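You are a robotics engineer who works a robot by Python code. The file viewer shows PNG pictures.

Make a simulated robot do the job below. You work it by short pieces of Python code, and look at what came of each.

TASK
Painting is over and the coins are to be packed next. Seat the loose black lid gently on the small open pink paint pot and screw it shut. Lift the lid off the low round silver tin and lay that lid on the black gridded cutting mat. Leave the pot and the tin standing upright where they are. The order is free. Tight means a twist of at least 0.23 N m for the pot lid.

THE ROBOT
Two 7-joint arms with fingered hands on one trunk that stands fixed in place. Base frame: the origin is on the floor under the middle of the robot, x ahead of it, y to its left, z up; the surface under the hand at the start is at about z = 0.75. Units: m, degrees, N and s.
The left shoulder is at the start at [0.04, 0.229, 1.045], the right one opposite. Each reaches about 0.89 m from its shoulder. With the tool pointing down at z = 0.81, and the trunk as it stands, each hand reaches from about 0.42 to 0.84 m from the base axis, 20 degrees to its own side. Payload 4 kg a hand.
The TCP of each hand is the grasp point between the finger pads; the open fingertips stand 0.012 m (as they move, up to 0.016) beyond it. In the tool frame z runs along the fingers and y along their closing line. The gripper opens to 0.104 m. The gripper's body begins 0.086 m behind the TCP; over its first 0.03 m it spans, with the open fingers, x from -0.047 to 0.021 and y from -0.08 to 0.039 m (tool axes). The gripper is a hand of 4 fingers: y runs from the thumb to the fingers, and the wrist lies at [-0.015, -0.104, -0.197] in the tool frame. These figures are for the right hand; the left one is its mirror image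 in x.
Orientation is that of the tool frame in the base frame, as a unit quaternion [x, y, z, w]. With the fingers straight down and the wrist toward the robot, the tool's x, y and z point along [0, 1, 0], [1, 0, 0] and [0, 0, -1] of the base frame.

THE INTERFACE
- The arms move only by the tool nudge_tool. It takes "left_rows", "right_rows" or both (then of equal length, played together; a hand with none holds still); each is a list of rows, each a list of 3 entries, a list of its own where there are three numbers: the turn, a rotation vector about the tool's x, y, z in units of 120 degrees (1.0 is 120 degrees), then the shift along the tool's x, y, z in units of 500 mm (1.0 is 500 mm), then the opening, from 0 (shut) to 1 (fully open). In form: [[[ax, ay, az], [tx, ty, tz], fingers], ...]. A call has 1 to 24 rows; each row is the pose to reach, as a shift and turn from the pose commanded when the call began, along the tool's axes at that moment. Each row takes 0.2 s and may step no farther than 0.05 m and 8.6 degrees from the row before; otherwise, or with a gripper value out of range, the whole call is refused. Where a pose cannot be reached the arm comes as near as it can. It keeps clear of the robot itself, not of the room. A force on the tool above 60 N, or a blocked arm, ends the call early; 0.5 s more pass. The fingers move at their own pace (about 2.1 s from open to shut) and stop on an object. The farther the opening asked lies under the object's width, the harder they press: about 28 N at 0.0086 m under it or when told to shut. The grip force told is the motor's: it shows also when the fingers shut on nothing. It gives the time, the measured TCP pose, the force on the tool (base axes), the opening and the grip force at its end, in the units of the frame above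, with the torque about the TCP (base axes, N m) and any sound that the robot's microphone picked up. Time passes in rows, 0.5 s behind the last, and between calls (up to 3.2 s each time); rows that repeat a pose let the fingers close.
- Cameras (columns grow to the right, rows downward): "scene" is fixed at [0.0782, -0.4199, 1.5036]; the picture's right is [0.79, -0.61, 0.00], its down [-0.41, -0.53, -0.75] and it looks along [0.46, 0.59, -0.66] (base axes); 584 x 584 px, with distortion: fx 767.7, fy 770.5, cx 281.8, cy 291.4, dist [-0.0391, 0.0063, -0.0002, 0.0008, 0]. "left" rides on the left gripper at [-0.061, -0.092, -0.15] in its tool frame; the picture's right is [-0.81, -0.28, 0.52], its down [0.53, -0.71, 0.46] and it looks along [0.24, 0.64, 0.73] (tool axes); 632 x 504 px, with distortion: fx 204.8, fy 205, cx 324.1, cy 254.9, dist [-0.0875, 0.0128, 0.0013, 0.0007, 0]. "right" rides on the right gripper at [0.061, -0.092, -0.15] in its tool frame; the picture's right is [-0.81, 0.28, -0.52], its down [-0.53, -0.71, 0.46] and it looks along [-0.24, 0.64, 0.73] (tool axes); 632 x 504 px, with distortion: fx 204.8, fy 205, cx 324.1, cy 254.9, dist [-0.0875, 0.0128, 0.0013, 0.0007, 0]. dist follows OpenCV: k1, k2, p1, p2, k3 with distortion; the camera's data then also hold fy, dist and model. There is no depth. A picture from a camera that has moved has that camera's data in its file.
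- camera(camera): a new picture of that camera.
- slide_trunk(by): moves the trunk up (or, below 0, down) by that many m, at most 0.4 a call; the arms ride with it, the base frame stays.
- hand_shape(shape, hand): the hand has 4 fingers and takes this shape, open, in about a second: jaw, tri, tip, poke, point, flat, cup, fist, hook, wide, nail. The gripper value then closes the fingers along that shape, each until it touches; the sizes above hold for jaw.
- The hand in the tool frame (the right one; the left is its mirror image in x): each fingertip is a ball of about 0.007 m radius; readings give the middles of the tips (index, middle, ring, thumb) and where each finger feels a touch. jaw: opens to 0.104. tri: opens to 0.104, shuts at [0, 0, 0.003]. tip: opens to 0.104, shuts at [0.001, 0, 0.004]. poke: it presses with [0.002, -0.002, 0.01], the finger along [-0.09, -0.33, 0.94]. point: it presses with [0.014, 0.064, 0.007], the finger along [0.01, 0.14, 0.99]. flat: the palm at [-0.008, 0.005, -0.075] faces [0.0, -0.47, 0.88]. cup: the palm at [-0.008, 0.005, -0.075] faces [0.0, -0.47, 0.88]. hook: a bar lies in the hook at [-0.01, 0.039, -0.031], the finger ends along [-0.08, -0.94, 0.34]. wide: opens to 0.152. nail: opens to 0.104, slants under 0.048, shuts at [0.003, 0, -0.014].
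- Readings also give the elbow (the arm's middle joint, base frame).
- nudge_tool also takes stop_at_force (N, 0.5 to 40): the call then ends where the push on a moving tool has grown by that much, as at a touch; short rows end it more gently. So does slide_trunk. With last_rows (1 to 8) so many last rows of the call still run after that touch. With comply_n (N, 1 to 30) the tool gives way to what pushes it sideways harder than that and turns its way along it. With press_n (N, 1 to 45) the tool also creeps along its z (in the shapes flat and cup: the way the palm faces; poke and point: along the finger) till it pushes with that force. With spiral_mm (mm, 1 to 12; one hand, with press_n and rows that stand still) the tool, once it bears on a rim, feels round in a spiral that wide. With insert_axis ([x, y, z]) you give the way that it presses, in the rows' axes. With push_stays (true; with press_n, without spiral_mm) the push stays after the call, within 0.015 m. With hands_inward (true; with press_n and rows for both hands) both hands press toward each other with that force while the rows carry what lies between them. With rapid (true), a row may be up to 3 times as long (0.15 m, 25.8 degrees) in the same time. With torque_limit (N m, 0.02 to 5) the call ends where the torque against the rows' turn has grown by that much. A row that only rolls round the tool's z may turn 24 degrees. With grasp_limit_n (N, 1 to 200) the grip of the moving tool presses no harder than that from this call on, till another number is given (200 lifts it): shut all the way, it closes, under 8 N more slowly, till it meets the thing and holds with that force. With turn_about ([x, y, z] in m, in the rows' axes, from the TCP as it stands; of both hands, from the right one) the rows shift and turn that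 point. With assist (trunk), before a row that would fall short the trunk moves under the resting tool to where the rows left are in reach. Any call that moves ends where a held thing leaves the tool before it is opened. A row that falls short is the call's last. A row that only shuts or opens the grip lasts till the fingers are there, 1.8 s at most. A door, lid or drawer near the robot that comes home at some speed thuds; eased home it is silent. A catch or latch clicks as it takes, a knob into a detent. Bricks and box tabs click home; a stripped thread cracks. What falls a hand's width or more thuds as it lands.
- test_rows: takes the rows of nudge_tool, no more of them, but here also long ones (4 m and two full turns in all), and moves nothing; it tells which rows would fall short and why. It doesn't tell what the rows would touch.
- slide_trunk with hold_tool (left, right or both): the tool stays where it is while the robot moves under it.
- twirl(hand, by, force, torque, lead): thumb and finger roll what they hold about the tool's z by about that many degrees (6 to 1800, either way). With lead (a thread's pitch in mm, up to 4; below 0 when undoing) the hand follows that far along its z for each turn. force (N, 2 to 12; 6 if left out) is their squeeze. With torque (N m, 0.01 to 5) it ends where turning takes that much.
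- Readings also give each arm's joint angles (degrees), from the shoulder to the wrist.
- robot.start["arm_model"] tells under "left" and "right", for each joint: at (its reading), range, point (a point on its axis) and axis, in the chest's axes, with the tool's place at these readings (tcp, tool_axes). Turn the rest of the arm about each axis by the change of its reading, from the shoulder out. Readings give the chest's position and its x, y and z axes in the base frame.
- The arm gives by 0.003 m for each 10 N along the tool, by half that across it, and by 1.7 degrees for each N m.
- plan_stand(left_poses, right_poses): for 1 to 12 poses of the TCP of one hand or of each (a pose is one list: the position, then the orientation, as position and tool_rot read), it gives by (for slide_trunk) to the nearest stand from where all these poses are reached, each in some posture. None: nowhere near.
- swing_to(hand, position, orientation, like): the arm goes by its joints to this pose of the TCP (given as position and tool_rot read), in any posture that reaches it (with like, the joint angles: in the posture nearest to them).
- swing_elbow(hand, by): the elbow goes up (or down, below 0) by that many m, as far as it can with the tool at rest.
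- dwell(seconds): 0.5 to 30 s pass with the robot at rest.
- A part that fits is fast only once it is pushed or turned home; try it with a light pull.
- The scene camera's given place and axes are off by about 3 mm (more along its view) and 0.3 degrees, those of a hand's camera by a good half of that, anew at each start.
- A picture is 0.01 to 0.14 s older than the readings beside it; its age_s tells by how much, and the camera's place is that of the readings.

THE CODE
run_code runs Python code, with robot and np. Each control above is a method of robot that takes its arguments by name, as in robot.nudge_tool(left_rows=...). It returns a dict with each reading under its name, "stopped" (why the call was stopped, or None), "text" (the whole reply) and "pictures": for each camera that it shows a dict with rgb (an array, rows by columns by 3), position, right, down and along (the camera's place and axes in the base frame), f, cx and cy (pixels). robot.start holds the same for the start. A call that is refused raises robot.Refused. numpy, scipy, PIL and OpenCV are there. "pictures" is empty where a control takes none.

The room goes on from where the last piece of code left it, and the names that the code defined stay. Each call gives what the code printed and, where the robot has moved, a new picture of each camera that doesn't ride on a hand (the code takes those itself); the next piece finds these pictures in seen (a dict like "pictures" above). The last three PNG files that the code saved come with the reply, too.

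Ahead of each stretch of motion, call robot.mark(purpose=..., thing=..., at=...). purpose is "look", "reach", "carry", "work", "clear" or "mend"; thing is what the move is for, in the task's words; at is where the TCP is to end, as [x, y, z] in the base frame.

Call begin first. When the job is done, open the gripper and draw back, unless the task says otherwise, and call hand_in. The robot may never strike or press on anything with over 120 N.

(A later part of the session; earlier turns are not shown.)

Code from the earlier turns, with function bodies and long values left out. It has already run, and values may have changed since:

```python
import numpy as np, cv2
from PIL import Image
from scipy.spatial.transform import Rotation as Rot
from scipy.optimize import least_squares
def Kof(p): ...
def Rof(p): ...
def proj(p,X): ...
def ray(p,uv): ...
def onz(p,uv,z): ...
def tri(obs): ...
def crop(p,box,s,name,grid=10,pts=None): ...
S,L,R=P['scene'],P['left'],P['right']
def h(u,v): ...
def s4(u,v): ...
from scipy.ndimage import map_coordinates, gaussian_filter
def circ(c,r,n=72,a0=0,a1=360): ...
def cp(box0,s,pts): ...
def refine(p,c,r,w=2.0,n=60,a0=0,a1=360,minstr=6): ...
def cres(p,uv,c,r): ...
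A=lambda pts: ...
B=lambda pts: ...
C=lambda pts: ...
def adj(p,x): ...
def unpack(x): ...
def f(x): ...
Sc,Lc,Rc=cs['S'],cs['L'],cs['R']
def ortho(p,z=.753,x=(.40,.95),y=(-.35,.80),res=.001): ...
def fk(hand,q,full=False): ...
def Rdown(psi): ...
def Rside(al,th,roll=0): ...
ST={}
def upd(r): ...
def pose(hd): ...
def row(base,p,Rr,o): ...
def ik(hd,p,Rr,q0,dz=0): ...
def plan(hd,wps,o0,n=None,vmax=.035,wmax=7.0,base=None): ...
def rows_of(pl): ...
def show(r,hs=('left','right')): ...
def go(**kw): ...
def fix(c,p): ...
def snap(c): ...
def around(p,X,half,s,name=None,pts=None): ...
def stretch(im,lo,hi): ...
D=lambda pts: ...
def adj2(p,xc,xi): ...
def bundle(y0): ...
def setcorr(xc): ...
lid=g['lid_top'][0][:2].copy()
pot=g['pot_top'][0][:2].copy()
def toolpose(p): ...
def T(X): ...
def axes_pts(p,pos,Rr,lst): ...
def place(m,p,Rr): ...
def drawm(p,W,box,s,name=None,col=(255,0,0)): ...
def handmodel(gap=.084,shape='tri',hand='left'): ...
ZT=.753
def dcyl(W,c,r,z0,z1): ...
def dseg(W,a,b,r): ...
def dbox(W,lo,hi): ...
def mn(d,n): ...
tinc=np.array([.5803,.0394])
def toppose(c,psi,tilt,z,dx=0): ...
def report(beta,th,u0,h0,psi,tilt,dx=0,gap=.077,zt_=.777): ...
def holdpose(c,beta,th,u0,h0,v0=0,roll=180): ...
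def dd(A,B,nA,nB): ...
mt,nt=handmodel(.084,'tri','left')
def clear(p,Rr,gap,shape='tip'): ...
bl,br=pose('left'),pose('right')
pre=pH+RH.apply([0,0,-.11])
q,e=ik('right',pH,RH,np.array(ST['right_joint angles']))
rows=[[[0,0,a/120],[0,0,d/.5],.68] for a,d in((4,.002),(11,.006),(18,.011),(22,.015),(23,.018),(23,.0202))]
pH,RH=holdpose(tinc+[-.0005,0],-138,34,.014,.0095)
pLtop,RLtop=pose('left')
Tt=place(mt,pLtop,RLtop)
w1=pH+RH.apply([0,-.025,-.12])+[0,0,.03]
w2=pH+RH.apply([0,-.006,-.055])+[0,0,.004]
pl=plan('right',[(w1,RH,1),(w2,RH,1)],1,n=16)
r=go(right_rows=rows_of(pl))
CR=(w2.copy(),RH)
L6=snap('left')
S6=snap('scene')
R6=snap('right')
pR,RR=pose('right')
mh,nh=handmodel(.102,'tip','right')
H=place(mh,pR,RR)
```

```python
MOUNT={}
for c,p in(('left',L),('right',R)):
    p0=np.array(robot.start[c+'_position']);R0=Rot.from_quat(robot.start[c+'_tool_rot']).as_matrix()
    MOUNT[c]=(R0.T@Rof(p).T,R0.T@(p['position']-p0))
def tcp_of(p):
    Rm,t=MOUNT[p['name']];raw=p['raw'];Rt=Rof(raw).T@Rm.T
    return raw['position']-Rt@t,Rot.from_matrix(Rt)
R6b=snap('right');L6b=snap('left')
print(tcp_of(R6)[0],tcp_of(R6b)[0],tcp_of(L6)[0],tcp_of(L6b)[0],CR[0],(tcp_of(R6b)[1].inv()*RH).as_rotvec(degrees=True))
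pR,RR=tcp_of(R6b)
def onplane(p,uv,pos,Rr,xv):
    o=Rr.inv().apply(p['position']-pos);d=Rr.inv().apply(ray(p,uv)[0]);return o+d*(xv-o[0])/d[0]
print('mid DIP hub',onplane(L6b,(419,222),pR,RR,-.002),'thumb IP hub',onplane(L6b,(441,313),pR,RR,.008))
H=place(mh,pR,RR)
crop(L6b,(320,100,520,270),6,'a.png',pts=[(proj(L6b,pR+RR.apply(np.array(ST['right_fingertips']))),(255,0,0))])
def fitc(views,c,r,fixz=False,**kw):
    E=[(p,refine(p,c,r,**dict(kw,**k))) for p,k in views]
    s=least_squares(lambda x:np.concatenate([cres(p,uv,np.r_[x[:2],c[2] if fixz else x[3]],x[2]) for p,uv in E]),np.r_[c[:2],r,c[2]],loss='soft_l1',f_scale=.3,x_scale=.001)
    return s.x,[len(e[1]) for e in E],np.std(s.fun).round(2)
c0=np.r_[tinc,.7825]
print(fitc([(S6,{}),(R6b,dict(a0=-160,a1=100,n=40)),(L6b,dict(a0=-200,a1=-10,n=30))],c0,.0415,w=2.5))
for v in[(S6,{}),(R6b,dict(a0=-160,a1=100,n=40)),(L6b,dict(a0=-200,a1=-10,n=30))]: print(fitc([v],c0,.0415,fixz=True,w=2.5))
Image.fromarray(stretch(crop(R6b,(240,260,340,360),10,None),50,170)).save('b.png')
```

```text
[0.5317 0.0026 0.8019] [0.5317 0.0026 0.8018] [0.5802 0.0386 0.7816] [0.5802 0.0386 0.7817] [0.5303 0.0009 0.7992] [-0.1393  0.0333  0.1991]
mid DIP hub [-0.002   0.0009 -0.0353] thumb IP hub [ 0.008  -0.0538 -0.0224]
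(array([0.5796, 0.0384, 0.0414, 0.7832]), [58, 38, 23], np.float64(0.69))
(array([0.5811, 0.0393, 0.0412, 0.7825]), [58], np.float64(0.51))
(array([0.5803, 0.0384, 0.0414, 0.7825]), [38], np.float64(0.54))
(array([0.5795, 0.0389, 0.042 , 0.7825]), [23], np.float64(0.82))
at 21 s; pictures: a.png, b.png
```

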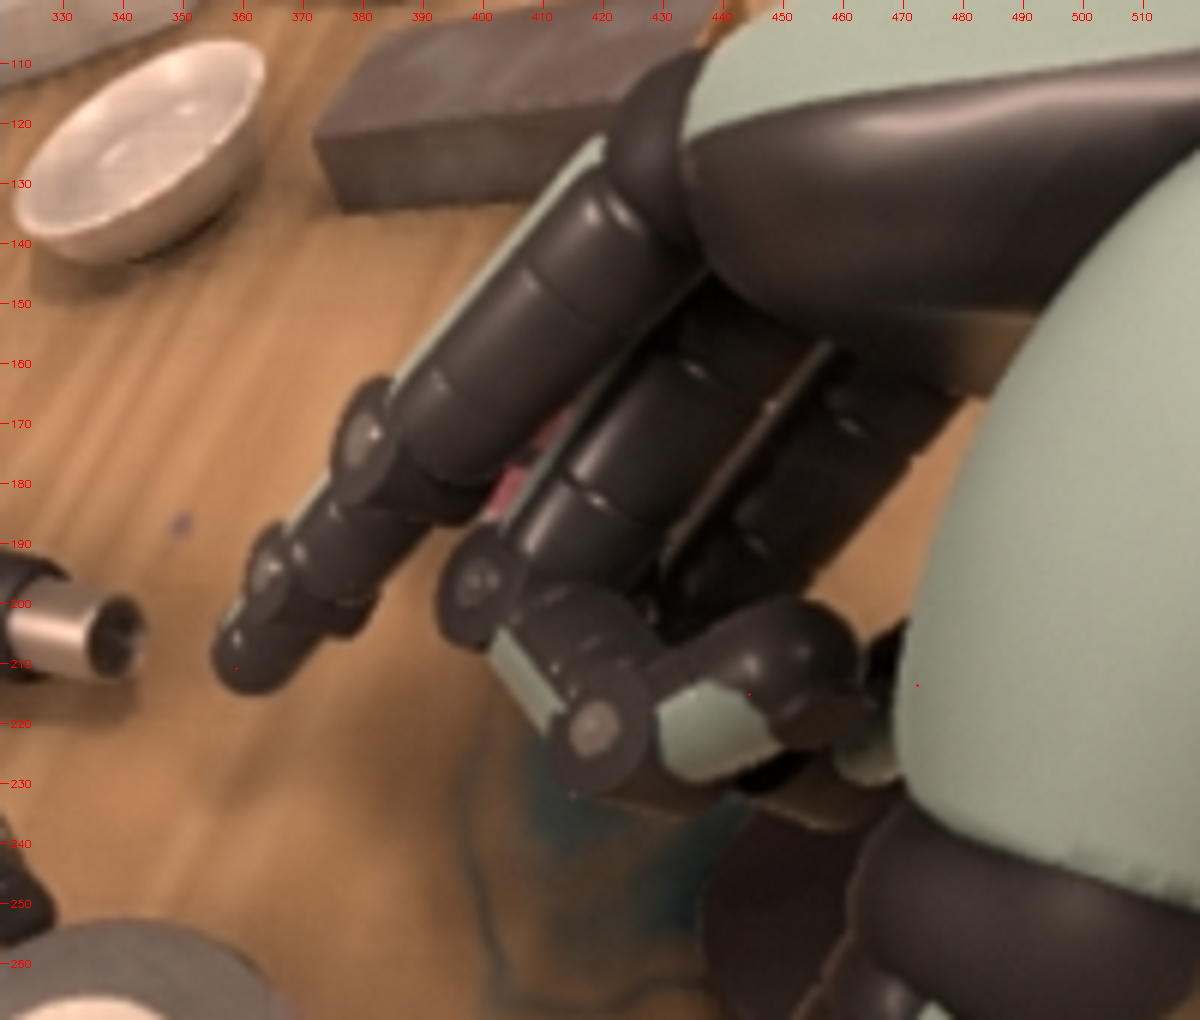

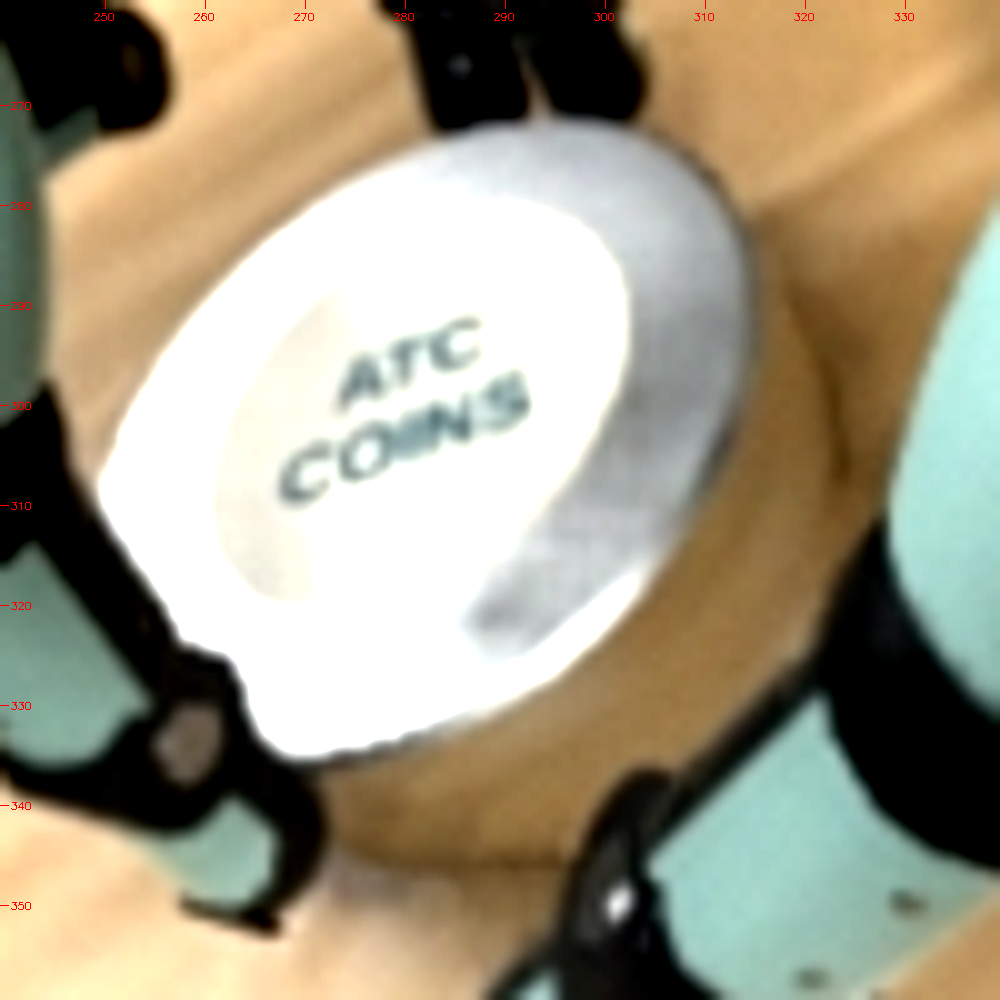

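```python
tinc=np.array([.5802,.0388])
pH,RH=holdpose(tinc,-138,34,.016,.0095,v0=.0008)
base=(np.array([.5302,.0017,.8022]),RH)
pl=plan('right',[(pH+RH.apply([0,0,-.02])+[0,0,.001],RH,1),(pH,RH,.95)],1,vmax=.012,base=base)
r=go(right_rows=rows_of(pl),stop_at_force=4);show(r);print(pH)
L7=snap('left');S7=snap('scene');R7=snap('right')
print(tcp_of(R7)[0],tcp_of(L7)[0])
crop(S7,(300,320,450,460),7,'a.png')
crop(L7,(270,170,450,400),5,'b.png')
crop(R7,(230,200,400,410),5,'c.png');
```

```text
t 25.5 stopped None
left [0.5803, 0.0385, 0.7843] psi -42.7 z [ 0.0034 -0.0029 -1.    ] F [0.2, 0.3, 1.4] M [-0.09, -0.03, -0.01] gap 0.0843 grip 10.2
   tips [[-0.0084, 0.0467, 0.0034], [0.0087, 0.0464, 0.0037], [0.0262, -0.0035, -0.065], [-0.0007, -0.0486, 0.0043]] q [71.8, 32.5, -74.5, 99.2, 60.9, -62.6, 23.3] elb [0.331, 0.3925, 0.9547]
right [0.5651, 0.0242, 0.7646] psi -47.8 z [ 0.6117  0.5559 -0.5629] F [0.3, -1.0, -0.2] M [0.02, 0.0, 0.0] gap 0.0947 grip 0.0
   tips [[-0.0001, 0.0552, 0.0033], [-0.0092, -0.0041, -0.0471], [-0.0255, -0.0066, -0.055], [0.0004, -0.0571, 0.0016]] q [44.9, 19.4, -72.2, 111.9, -12.6, -88.0, 141.2] elb [0.2834, -0.3173, 0.8086]
   left_touch [[-0.0085, 0.0412, 0.0051], [0.007, 0.0434, 0.0061], None, [-0.0016, -0.0443, 0.0034]]
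   right_touch [None, [-0.0055, 0.0004, -0.025], None, None]
   right joints allow a turn about the tool's z of [100.0, -210.0]
[0.5666 0.0256 0.7645]
[0.5674 0.0258 0.764 ] [0.5804 0.0387 0.7817]
at 25 s; pictures: scene, a.png, b.png, c.png
```

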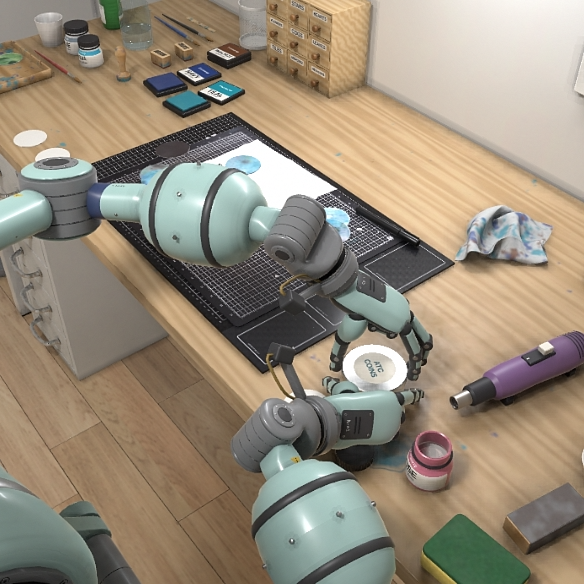

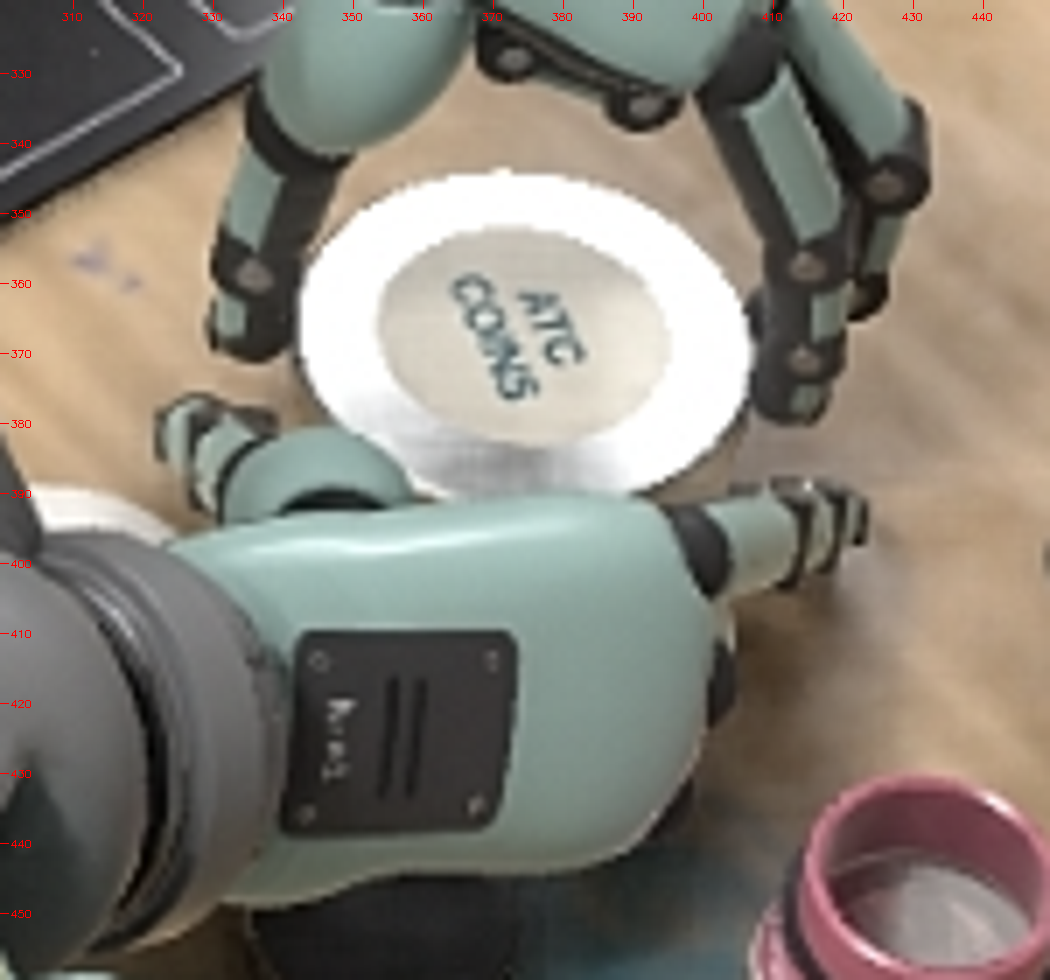

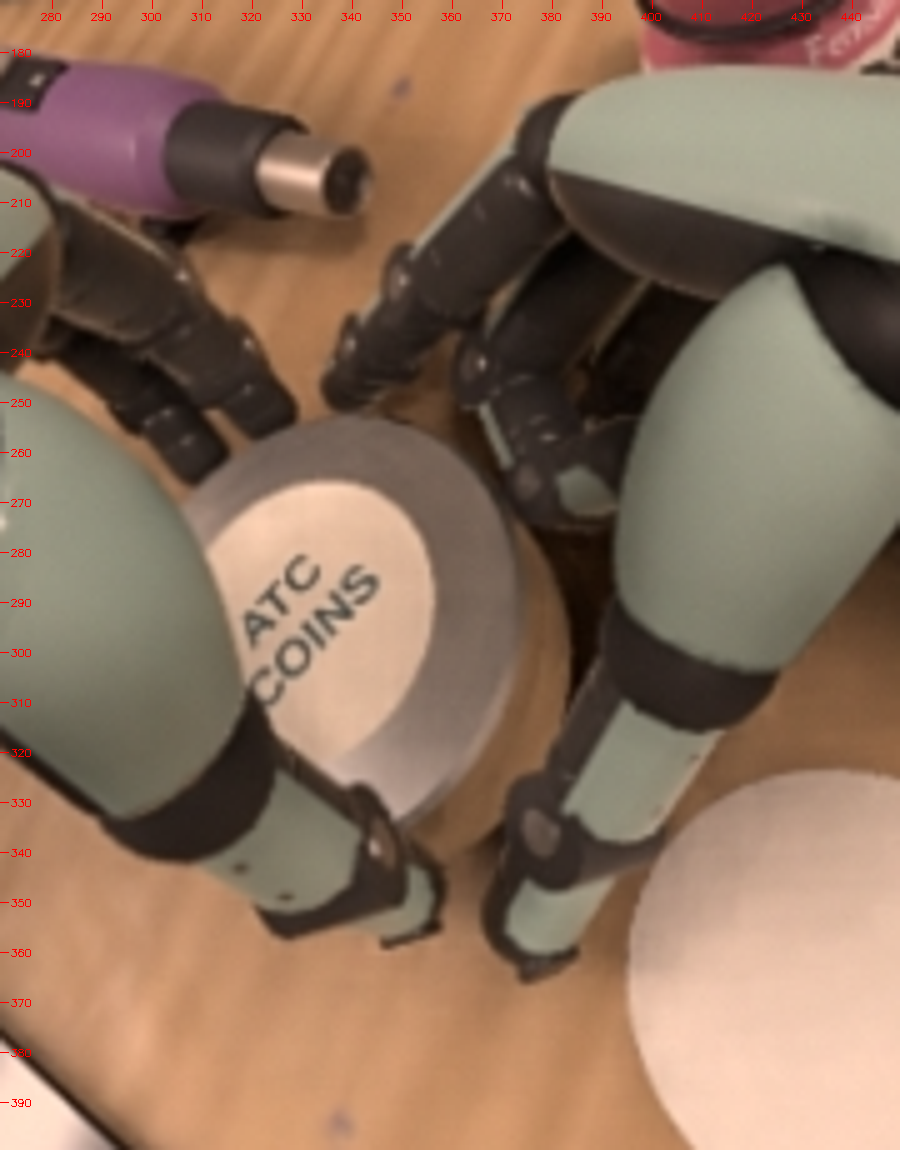

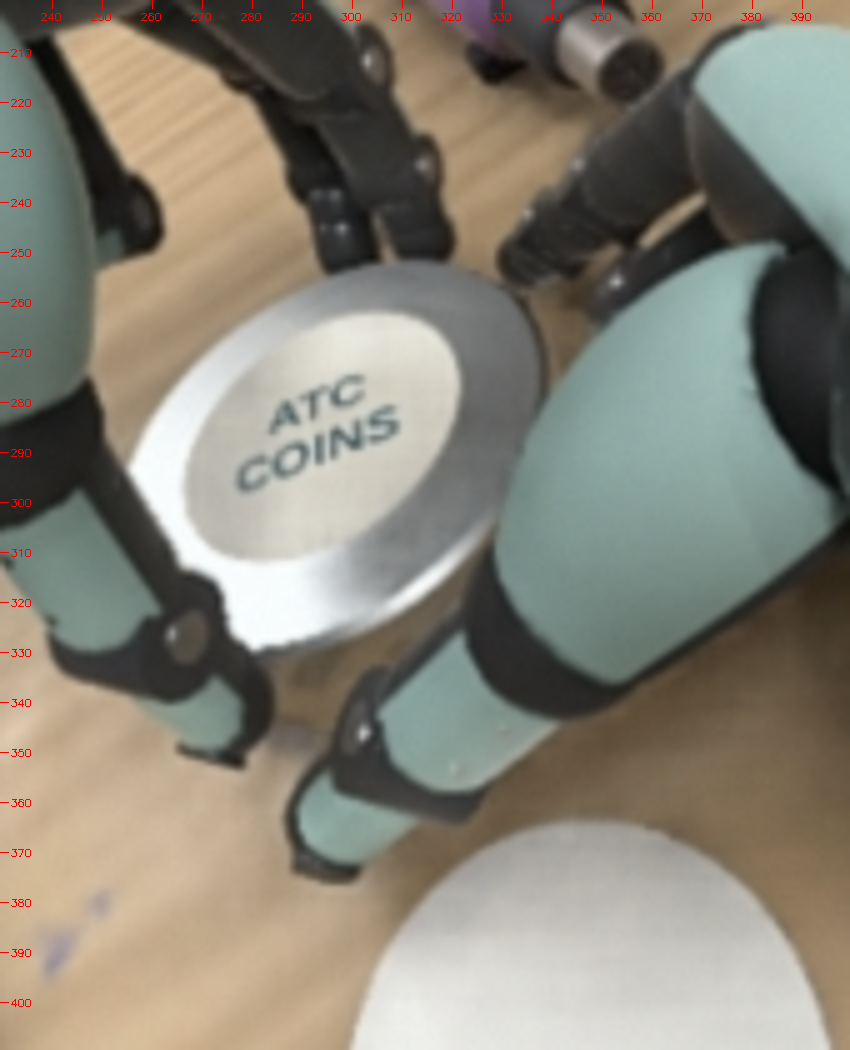

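```python
robot.mark(purpose='work',thing='hold the silver tin down and pull its lid off',at=[.5803,.0385,.808])
Z=[0,0,0]
r=go(right_rows=[[Z,Z,.55],[Z,Z,.55]],grasp_limit_n=16);show(r)
pR,RR=pose('right')
for t in r['right_touch']:
    if t is not None:
        X=pR+RR.apply(t);print(X,np.linalg.norm(X[:2]-tinc))
L8=snap('left');S8=snap('scene');R8=snap('right')
crop(S8,(300,320,450,460),7,'a.png')
crop(L8,(270,170,450,400),5,'b.png')
crop(R8,(230,200,400,410),5,'c.png');
```

```text
t 27.2 stopped None
left [0.5804, 0.0385, 0.7843] psi -42.7 z [ 0.0034 -0.0029 -1.    ] F [1.0, 1.0, 2.3] M [-0.05, -0.12, 0.02] gap 0.0843 grip 9.9
   tips [[-0.0084, 0.0467, 0.0034], [0.0087, 0.0464, 0.0037], [0.0262, -0.0035, -0.065], [-0.0007, -0.0486, 0.0043]] q [71.8, 32.6, -74.5, 99.2, 60.9, -62.6, 23.3] elb [0.331, 0.3925, 0.9547]
right [0.5647, 0.0239, 0.763] psi -47.9 z [ 0.6132  0.5539 -0.5631] F [-1.0, -0.9, 0.2] M [0.03, 0.02, -0.03] gap 0.0673 grip 16.0
   tips [[0.0, 0.0389, 0.0043], [-0.0091, -0.0035, -0.0549], [-0.0245, -0.0074, -0.0616], [0.0002, -0.0434, 0.0032]] q [44.8, 19.3, -72.2, 111.8, -12.7, -88.0, 141.2] elb [0.2848, -0.3176, 0.8096]
   left_mean force [0.51, 0.77, 2.27]
   left_touch [[-0.0079, 0.0424, 0.005], [0.0071, 0.0432, 0.0061], None, [-0.0009, -0.0441, 0.0046]]
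   right_mean force [-0.61, -1.14, 0.31]
   right_touch [[0.0011, 0.0352, 0.0048], None, None, [0.0007, -0.0372, 0.0051]]
   right joints allow a turn about the tool's z of [100.0, -210.0]
[0.5917 0.0008 0.7612] 0.03965957972322983
[0.5432 0.0546 0.7607] 0.04023583838391401
at 27 s; pictures: scene, a.png, b.png, c.png
```

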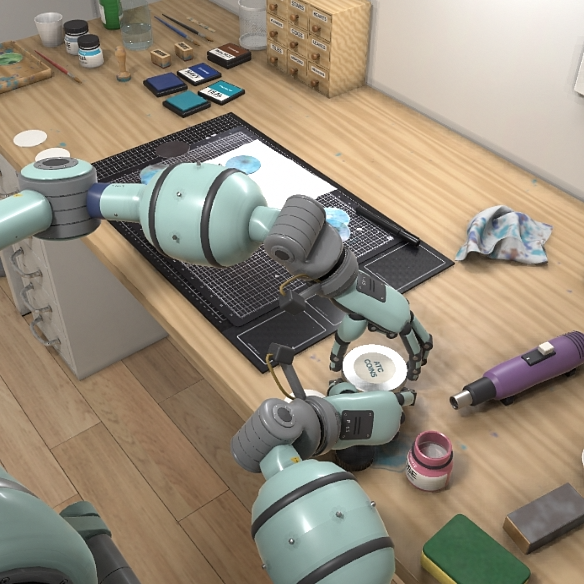

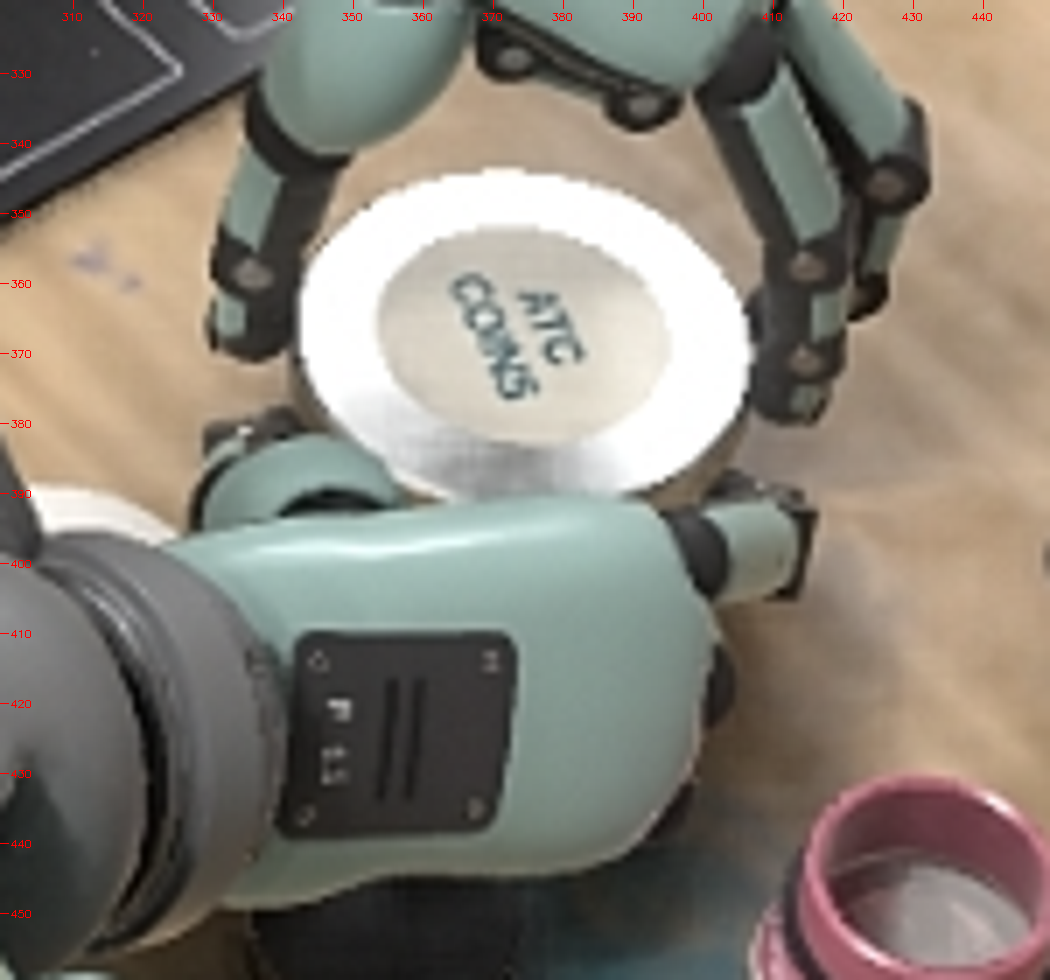

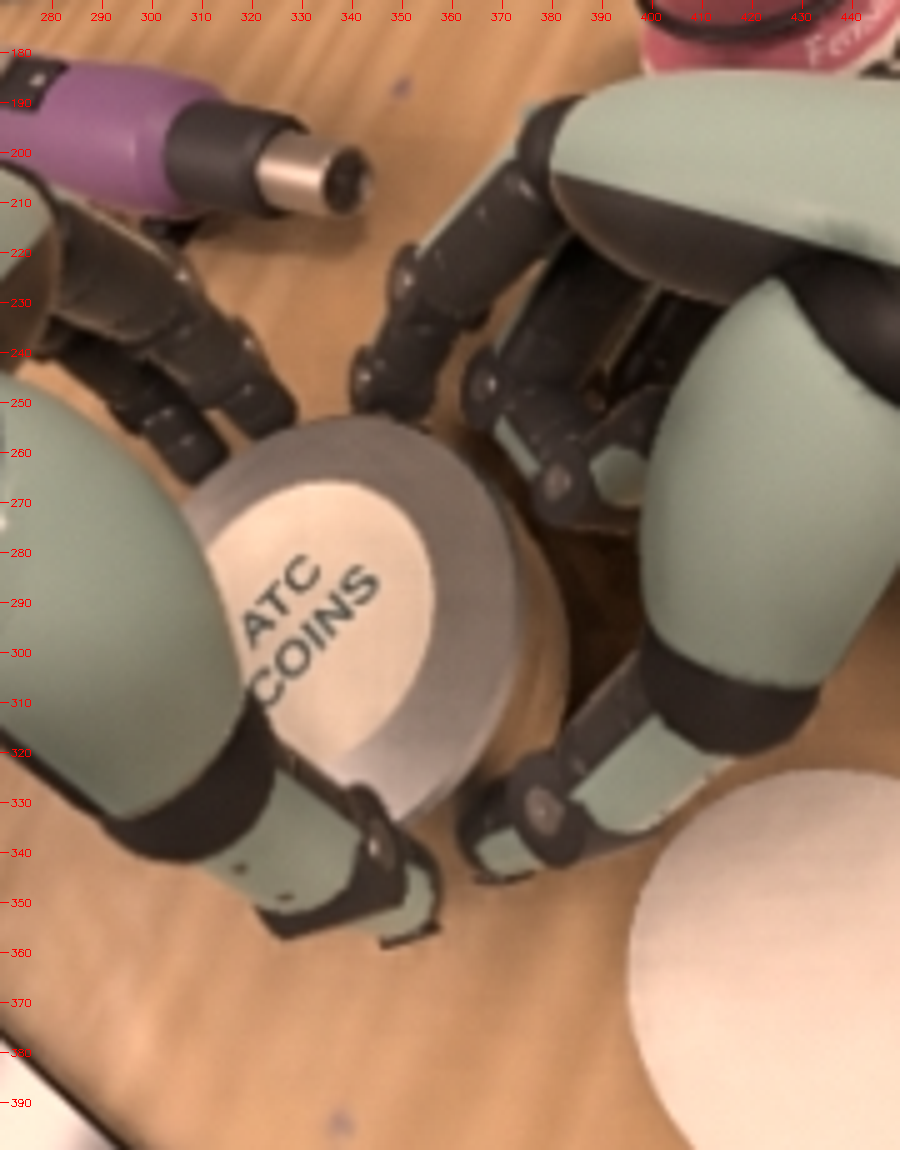

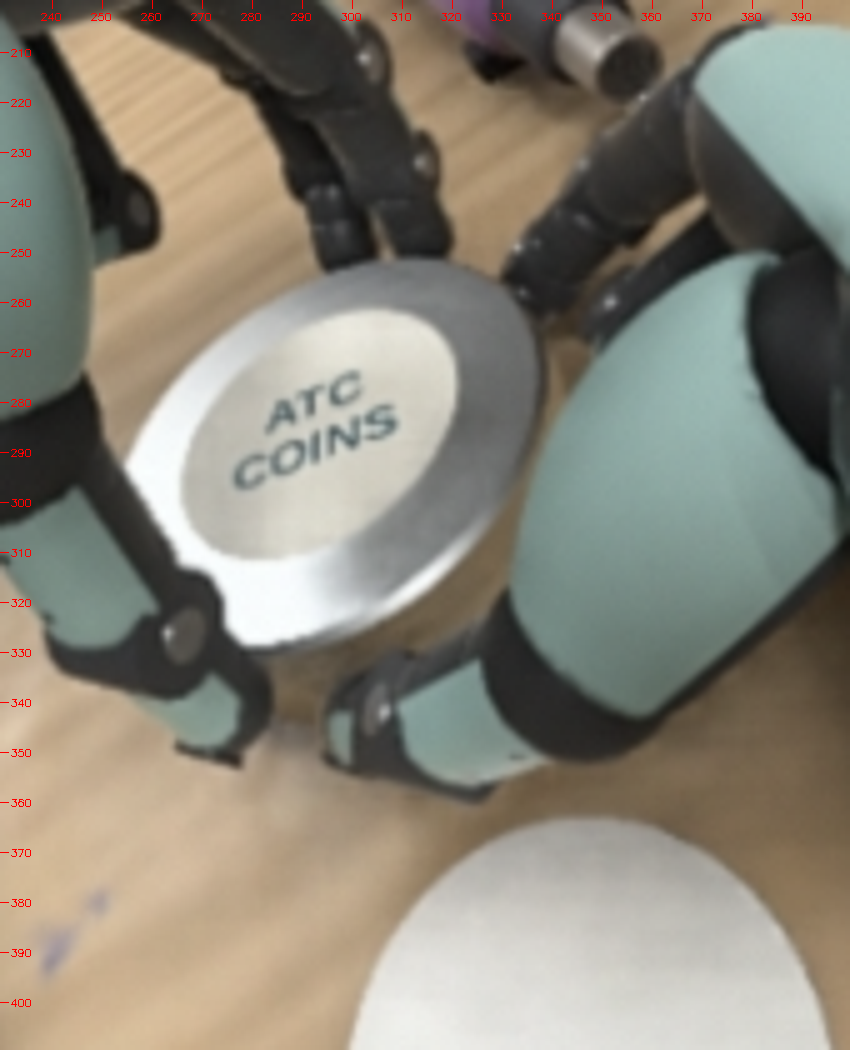

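```python
rows=[[Z,Z,.68]]+[[Z,[0,0,-d/.5],.68] for d in(.001,.0025,.004,.0055,.007,.009,.011,.013)]
r=go(left_rows=rows,grasp_limit_n=20);show(r)
L9=snap('left');S9=snap('scene');R9=snap('right')
crop(S9,(300,320,450,460),7,'a.png')
crop(L9,(270,170,450,400),5,'b.png')
crop(R9,(230,200,400,410),5,'c.png');
```

```text
t 29.9 stopped stopped in row 9 (left hand): the held thing left the tool; the commanded pose is now the measured one
left [0.5804, 0.0399, 0.7968] psi -43.3 z [ 0.0045 -0.0003 -1.    ] F [0.0, -0.1, -1.2] M [0.01, 0.02, -0.02] gap 0.0692 grip 0.0
   tips [[-0.0087, 0.042, 0.0037], [0.0087, 0.0415, 0.0032], [0.0255, -0.0072, -0.0549], [-0.0001, -0.0432, 0.0027]] q [72.9, 32.5, -73.8, 99.3, 62.5, -63.8, 22.6] elb [0.336, 0.3863, 0.961]
right [0.5655, 0.0257, 0.7625] psi -47.7 z [ 0.6111  0.557  -0.5624] F [-0.1, 0.1, 0.1] M [0.01, -0.01, 0.01] gap 0.0547 grip 0.1
   tips [[0.0003, 0.0346, 0.0041], [-0.0095, -0.0038, -0.0472], [-0.025, -0.0082, -0.0548], [0.0001, -0.0361, 0.003]] q [44.8, 19.2, -72.2, 111.8, -12.7, -88.0, 141.2] elb [0.2809, -0.3174, 0.8113]
   left joints allow a turn about the tool's z of [110.0, -170.0]
   stopped in row 9 (left hand) the held thing left the tool; the commanded pose is now the measured one
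at 30 s; pictures: scene, a.png, b.png, c.png
```

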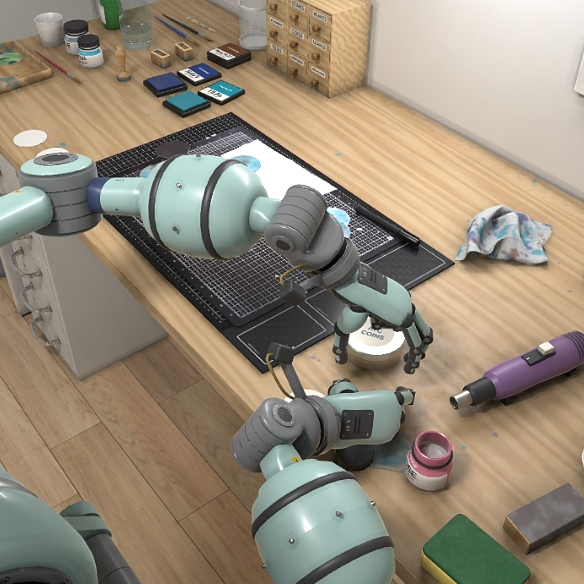

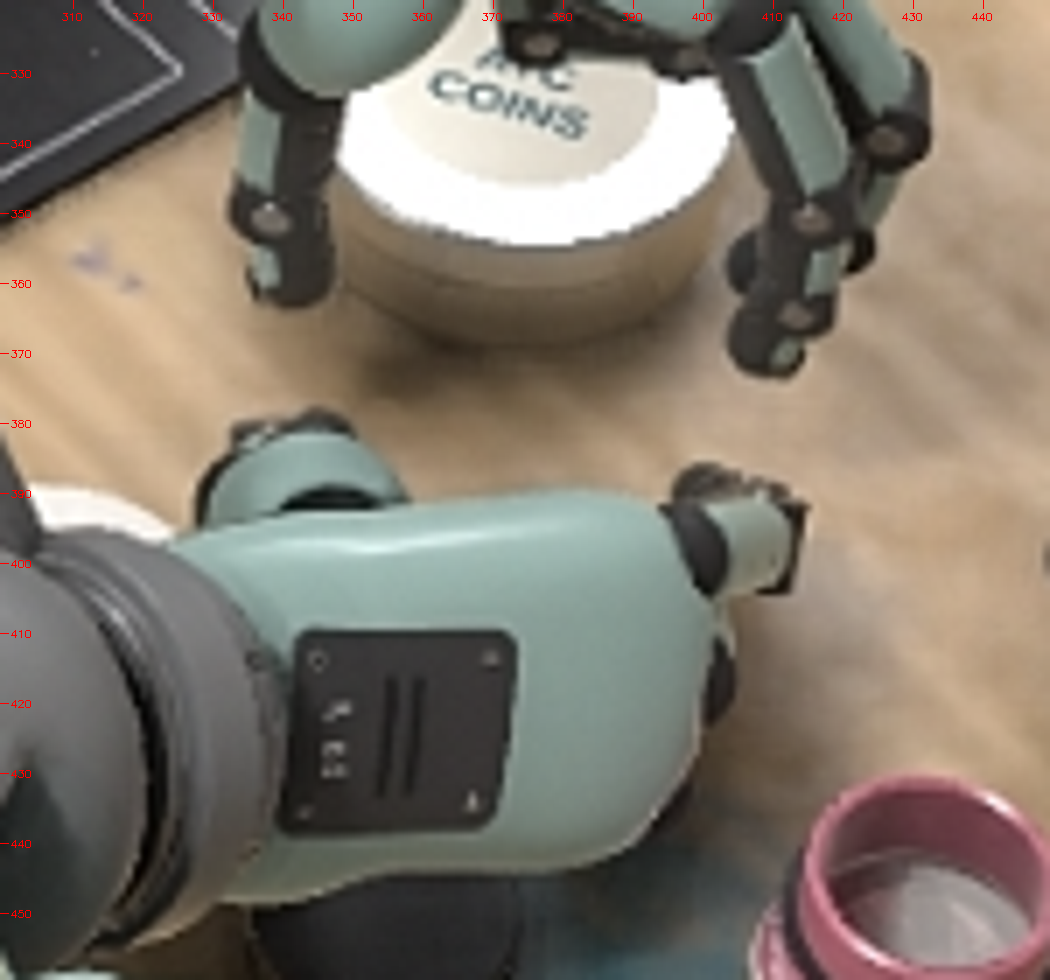

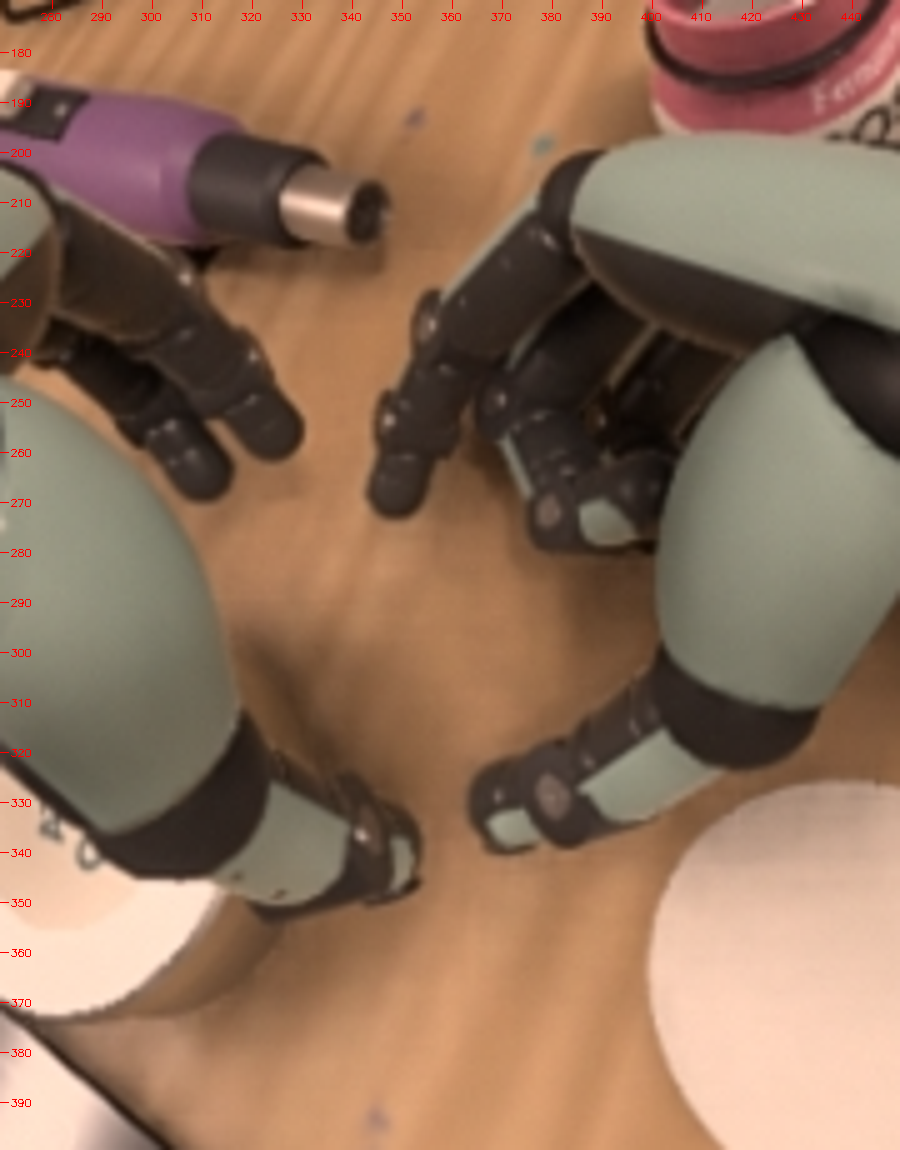

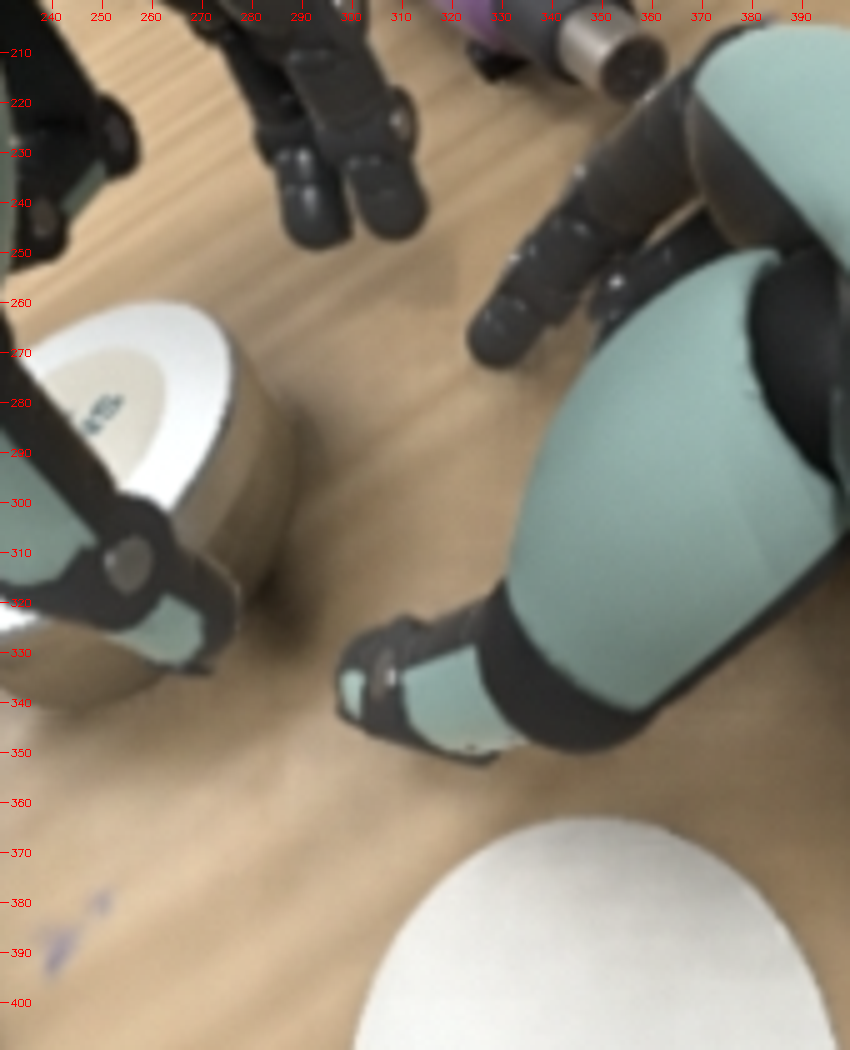

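```python
S10=snap('scene');R10=snap('right');L10=snap('left')
c0=onz(S10,[(374.5,332)],.7825)[0];print(c0)
uvS=refine(S10,c0,.0415,w=3,a0=165,a1=300,n=25)
s=least_squares(lambda x:cres(S10,uvS,np.r_[x,.7825],.0413),c0[:2]);print(s.x,np.std(s.fun));c1=np.r_[s.x,.7825]
uvR=refine(R10,c1,.0415,w=3,a0=-130,a1=0,n=25)
s=least_squares(lambda x:np.r_[cres(S10,uvS,x,.0413),cres(R10,uvR,x,.0413)],c1,loss='soft_l1',f_scale=.3);print(s.x,np.std(s.fun));c1=s.x
pts=lambda p:[(proj(p,circ(c1,.0413)),(0,255,0)),(proj(p,circ(np.r_[c1[:2],.7715],.043)),(255,0,0)),(proj(p,circ(np.r_[c1[:2],.753],.040)),(0,0,255))]
crop(S10,(335,300,415,380),12,'a.png',pts=pts(S10));crop(R10,(200,245,300,350),9,'b.png',pts=pts(R10));crop(L10,(230,290,340,390),9,'c.png',pts=pts(L10))
az=np.degrees(np.arctan2(*(Sc['position'][:2]-c1[:2])[::-1]))
for z in np.arange(.784,.748,-.001):
    uv=proj(S10,circ(np.r_[c1[:2],z],.0425,40,az-35,az+35))
    print(round(z,4),map_coordinates(S10['rgb'].astype(float).mean(2),[uv[:,1],uv[:,0]],order=1).mean().round(1),end=' | ')
```

```text
[0.625  0.0861 0.7825]
[0.6242 0.0868] 0.5841097799420251
[0.6254 0.0878 0.7802] 0.9853020299559823
0.784 250.8 | 0.783 229.1 | 0.782 182.3 | 0.781 138.0 | 0.78 123.5 | 0.779 120.2 | 0.778 116.2 | 0.777 113.4 | 0.776 111.8 | 0.775 110.4 | 0.774 108.9 | 0.773 107.7 | 0.772 105.7 | 0.771 100.4 | 0.77 92.0 | 0.769 86.3 | 0.768 84.7 | 0.767 84.1 | 0.766 82.5 | 0.765 79.7 | 0.764 76.8 | 0.763 74.0 | 0.762 71.5 | 0.761 69.5 | 0.76 67.9 | 0.759 66.8 | 0.758 65.8 | 0.757 64.2 | 0.756 61.5 | 0.755 57.8 | 0.754 55.5 | 0.753 56.4 | 0.752 58.4 | 0.751 60.2 | 0.75 62.1 | 0.749 64.6 | 0.748 66.9 |
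at 30 s; pictures: a.png, b.png, c.png
```

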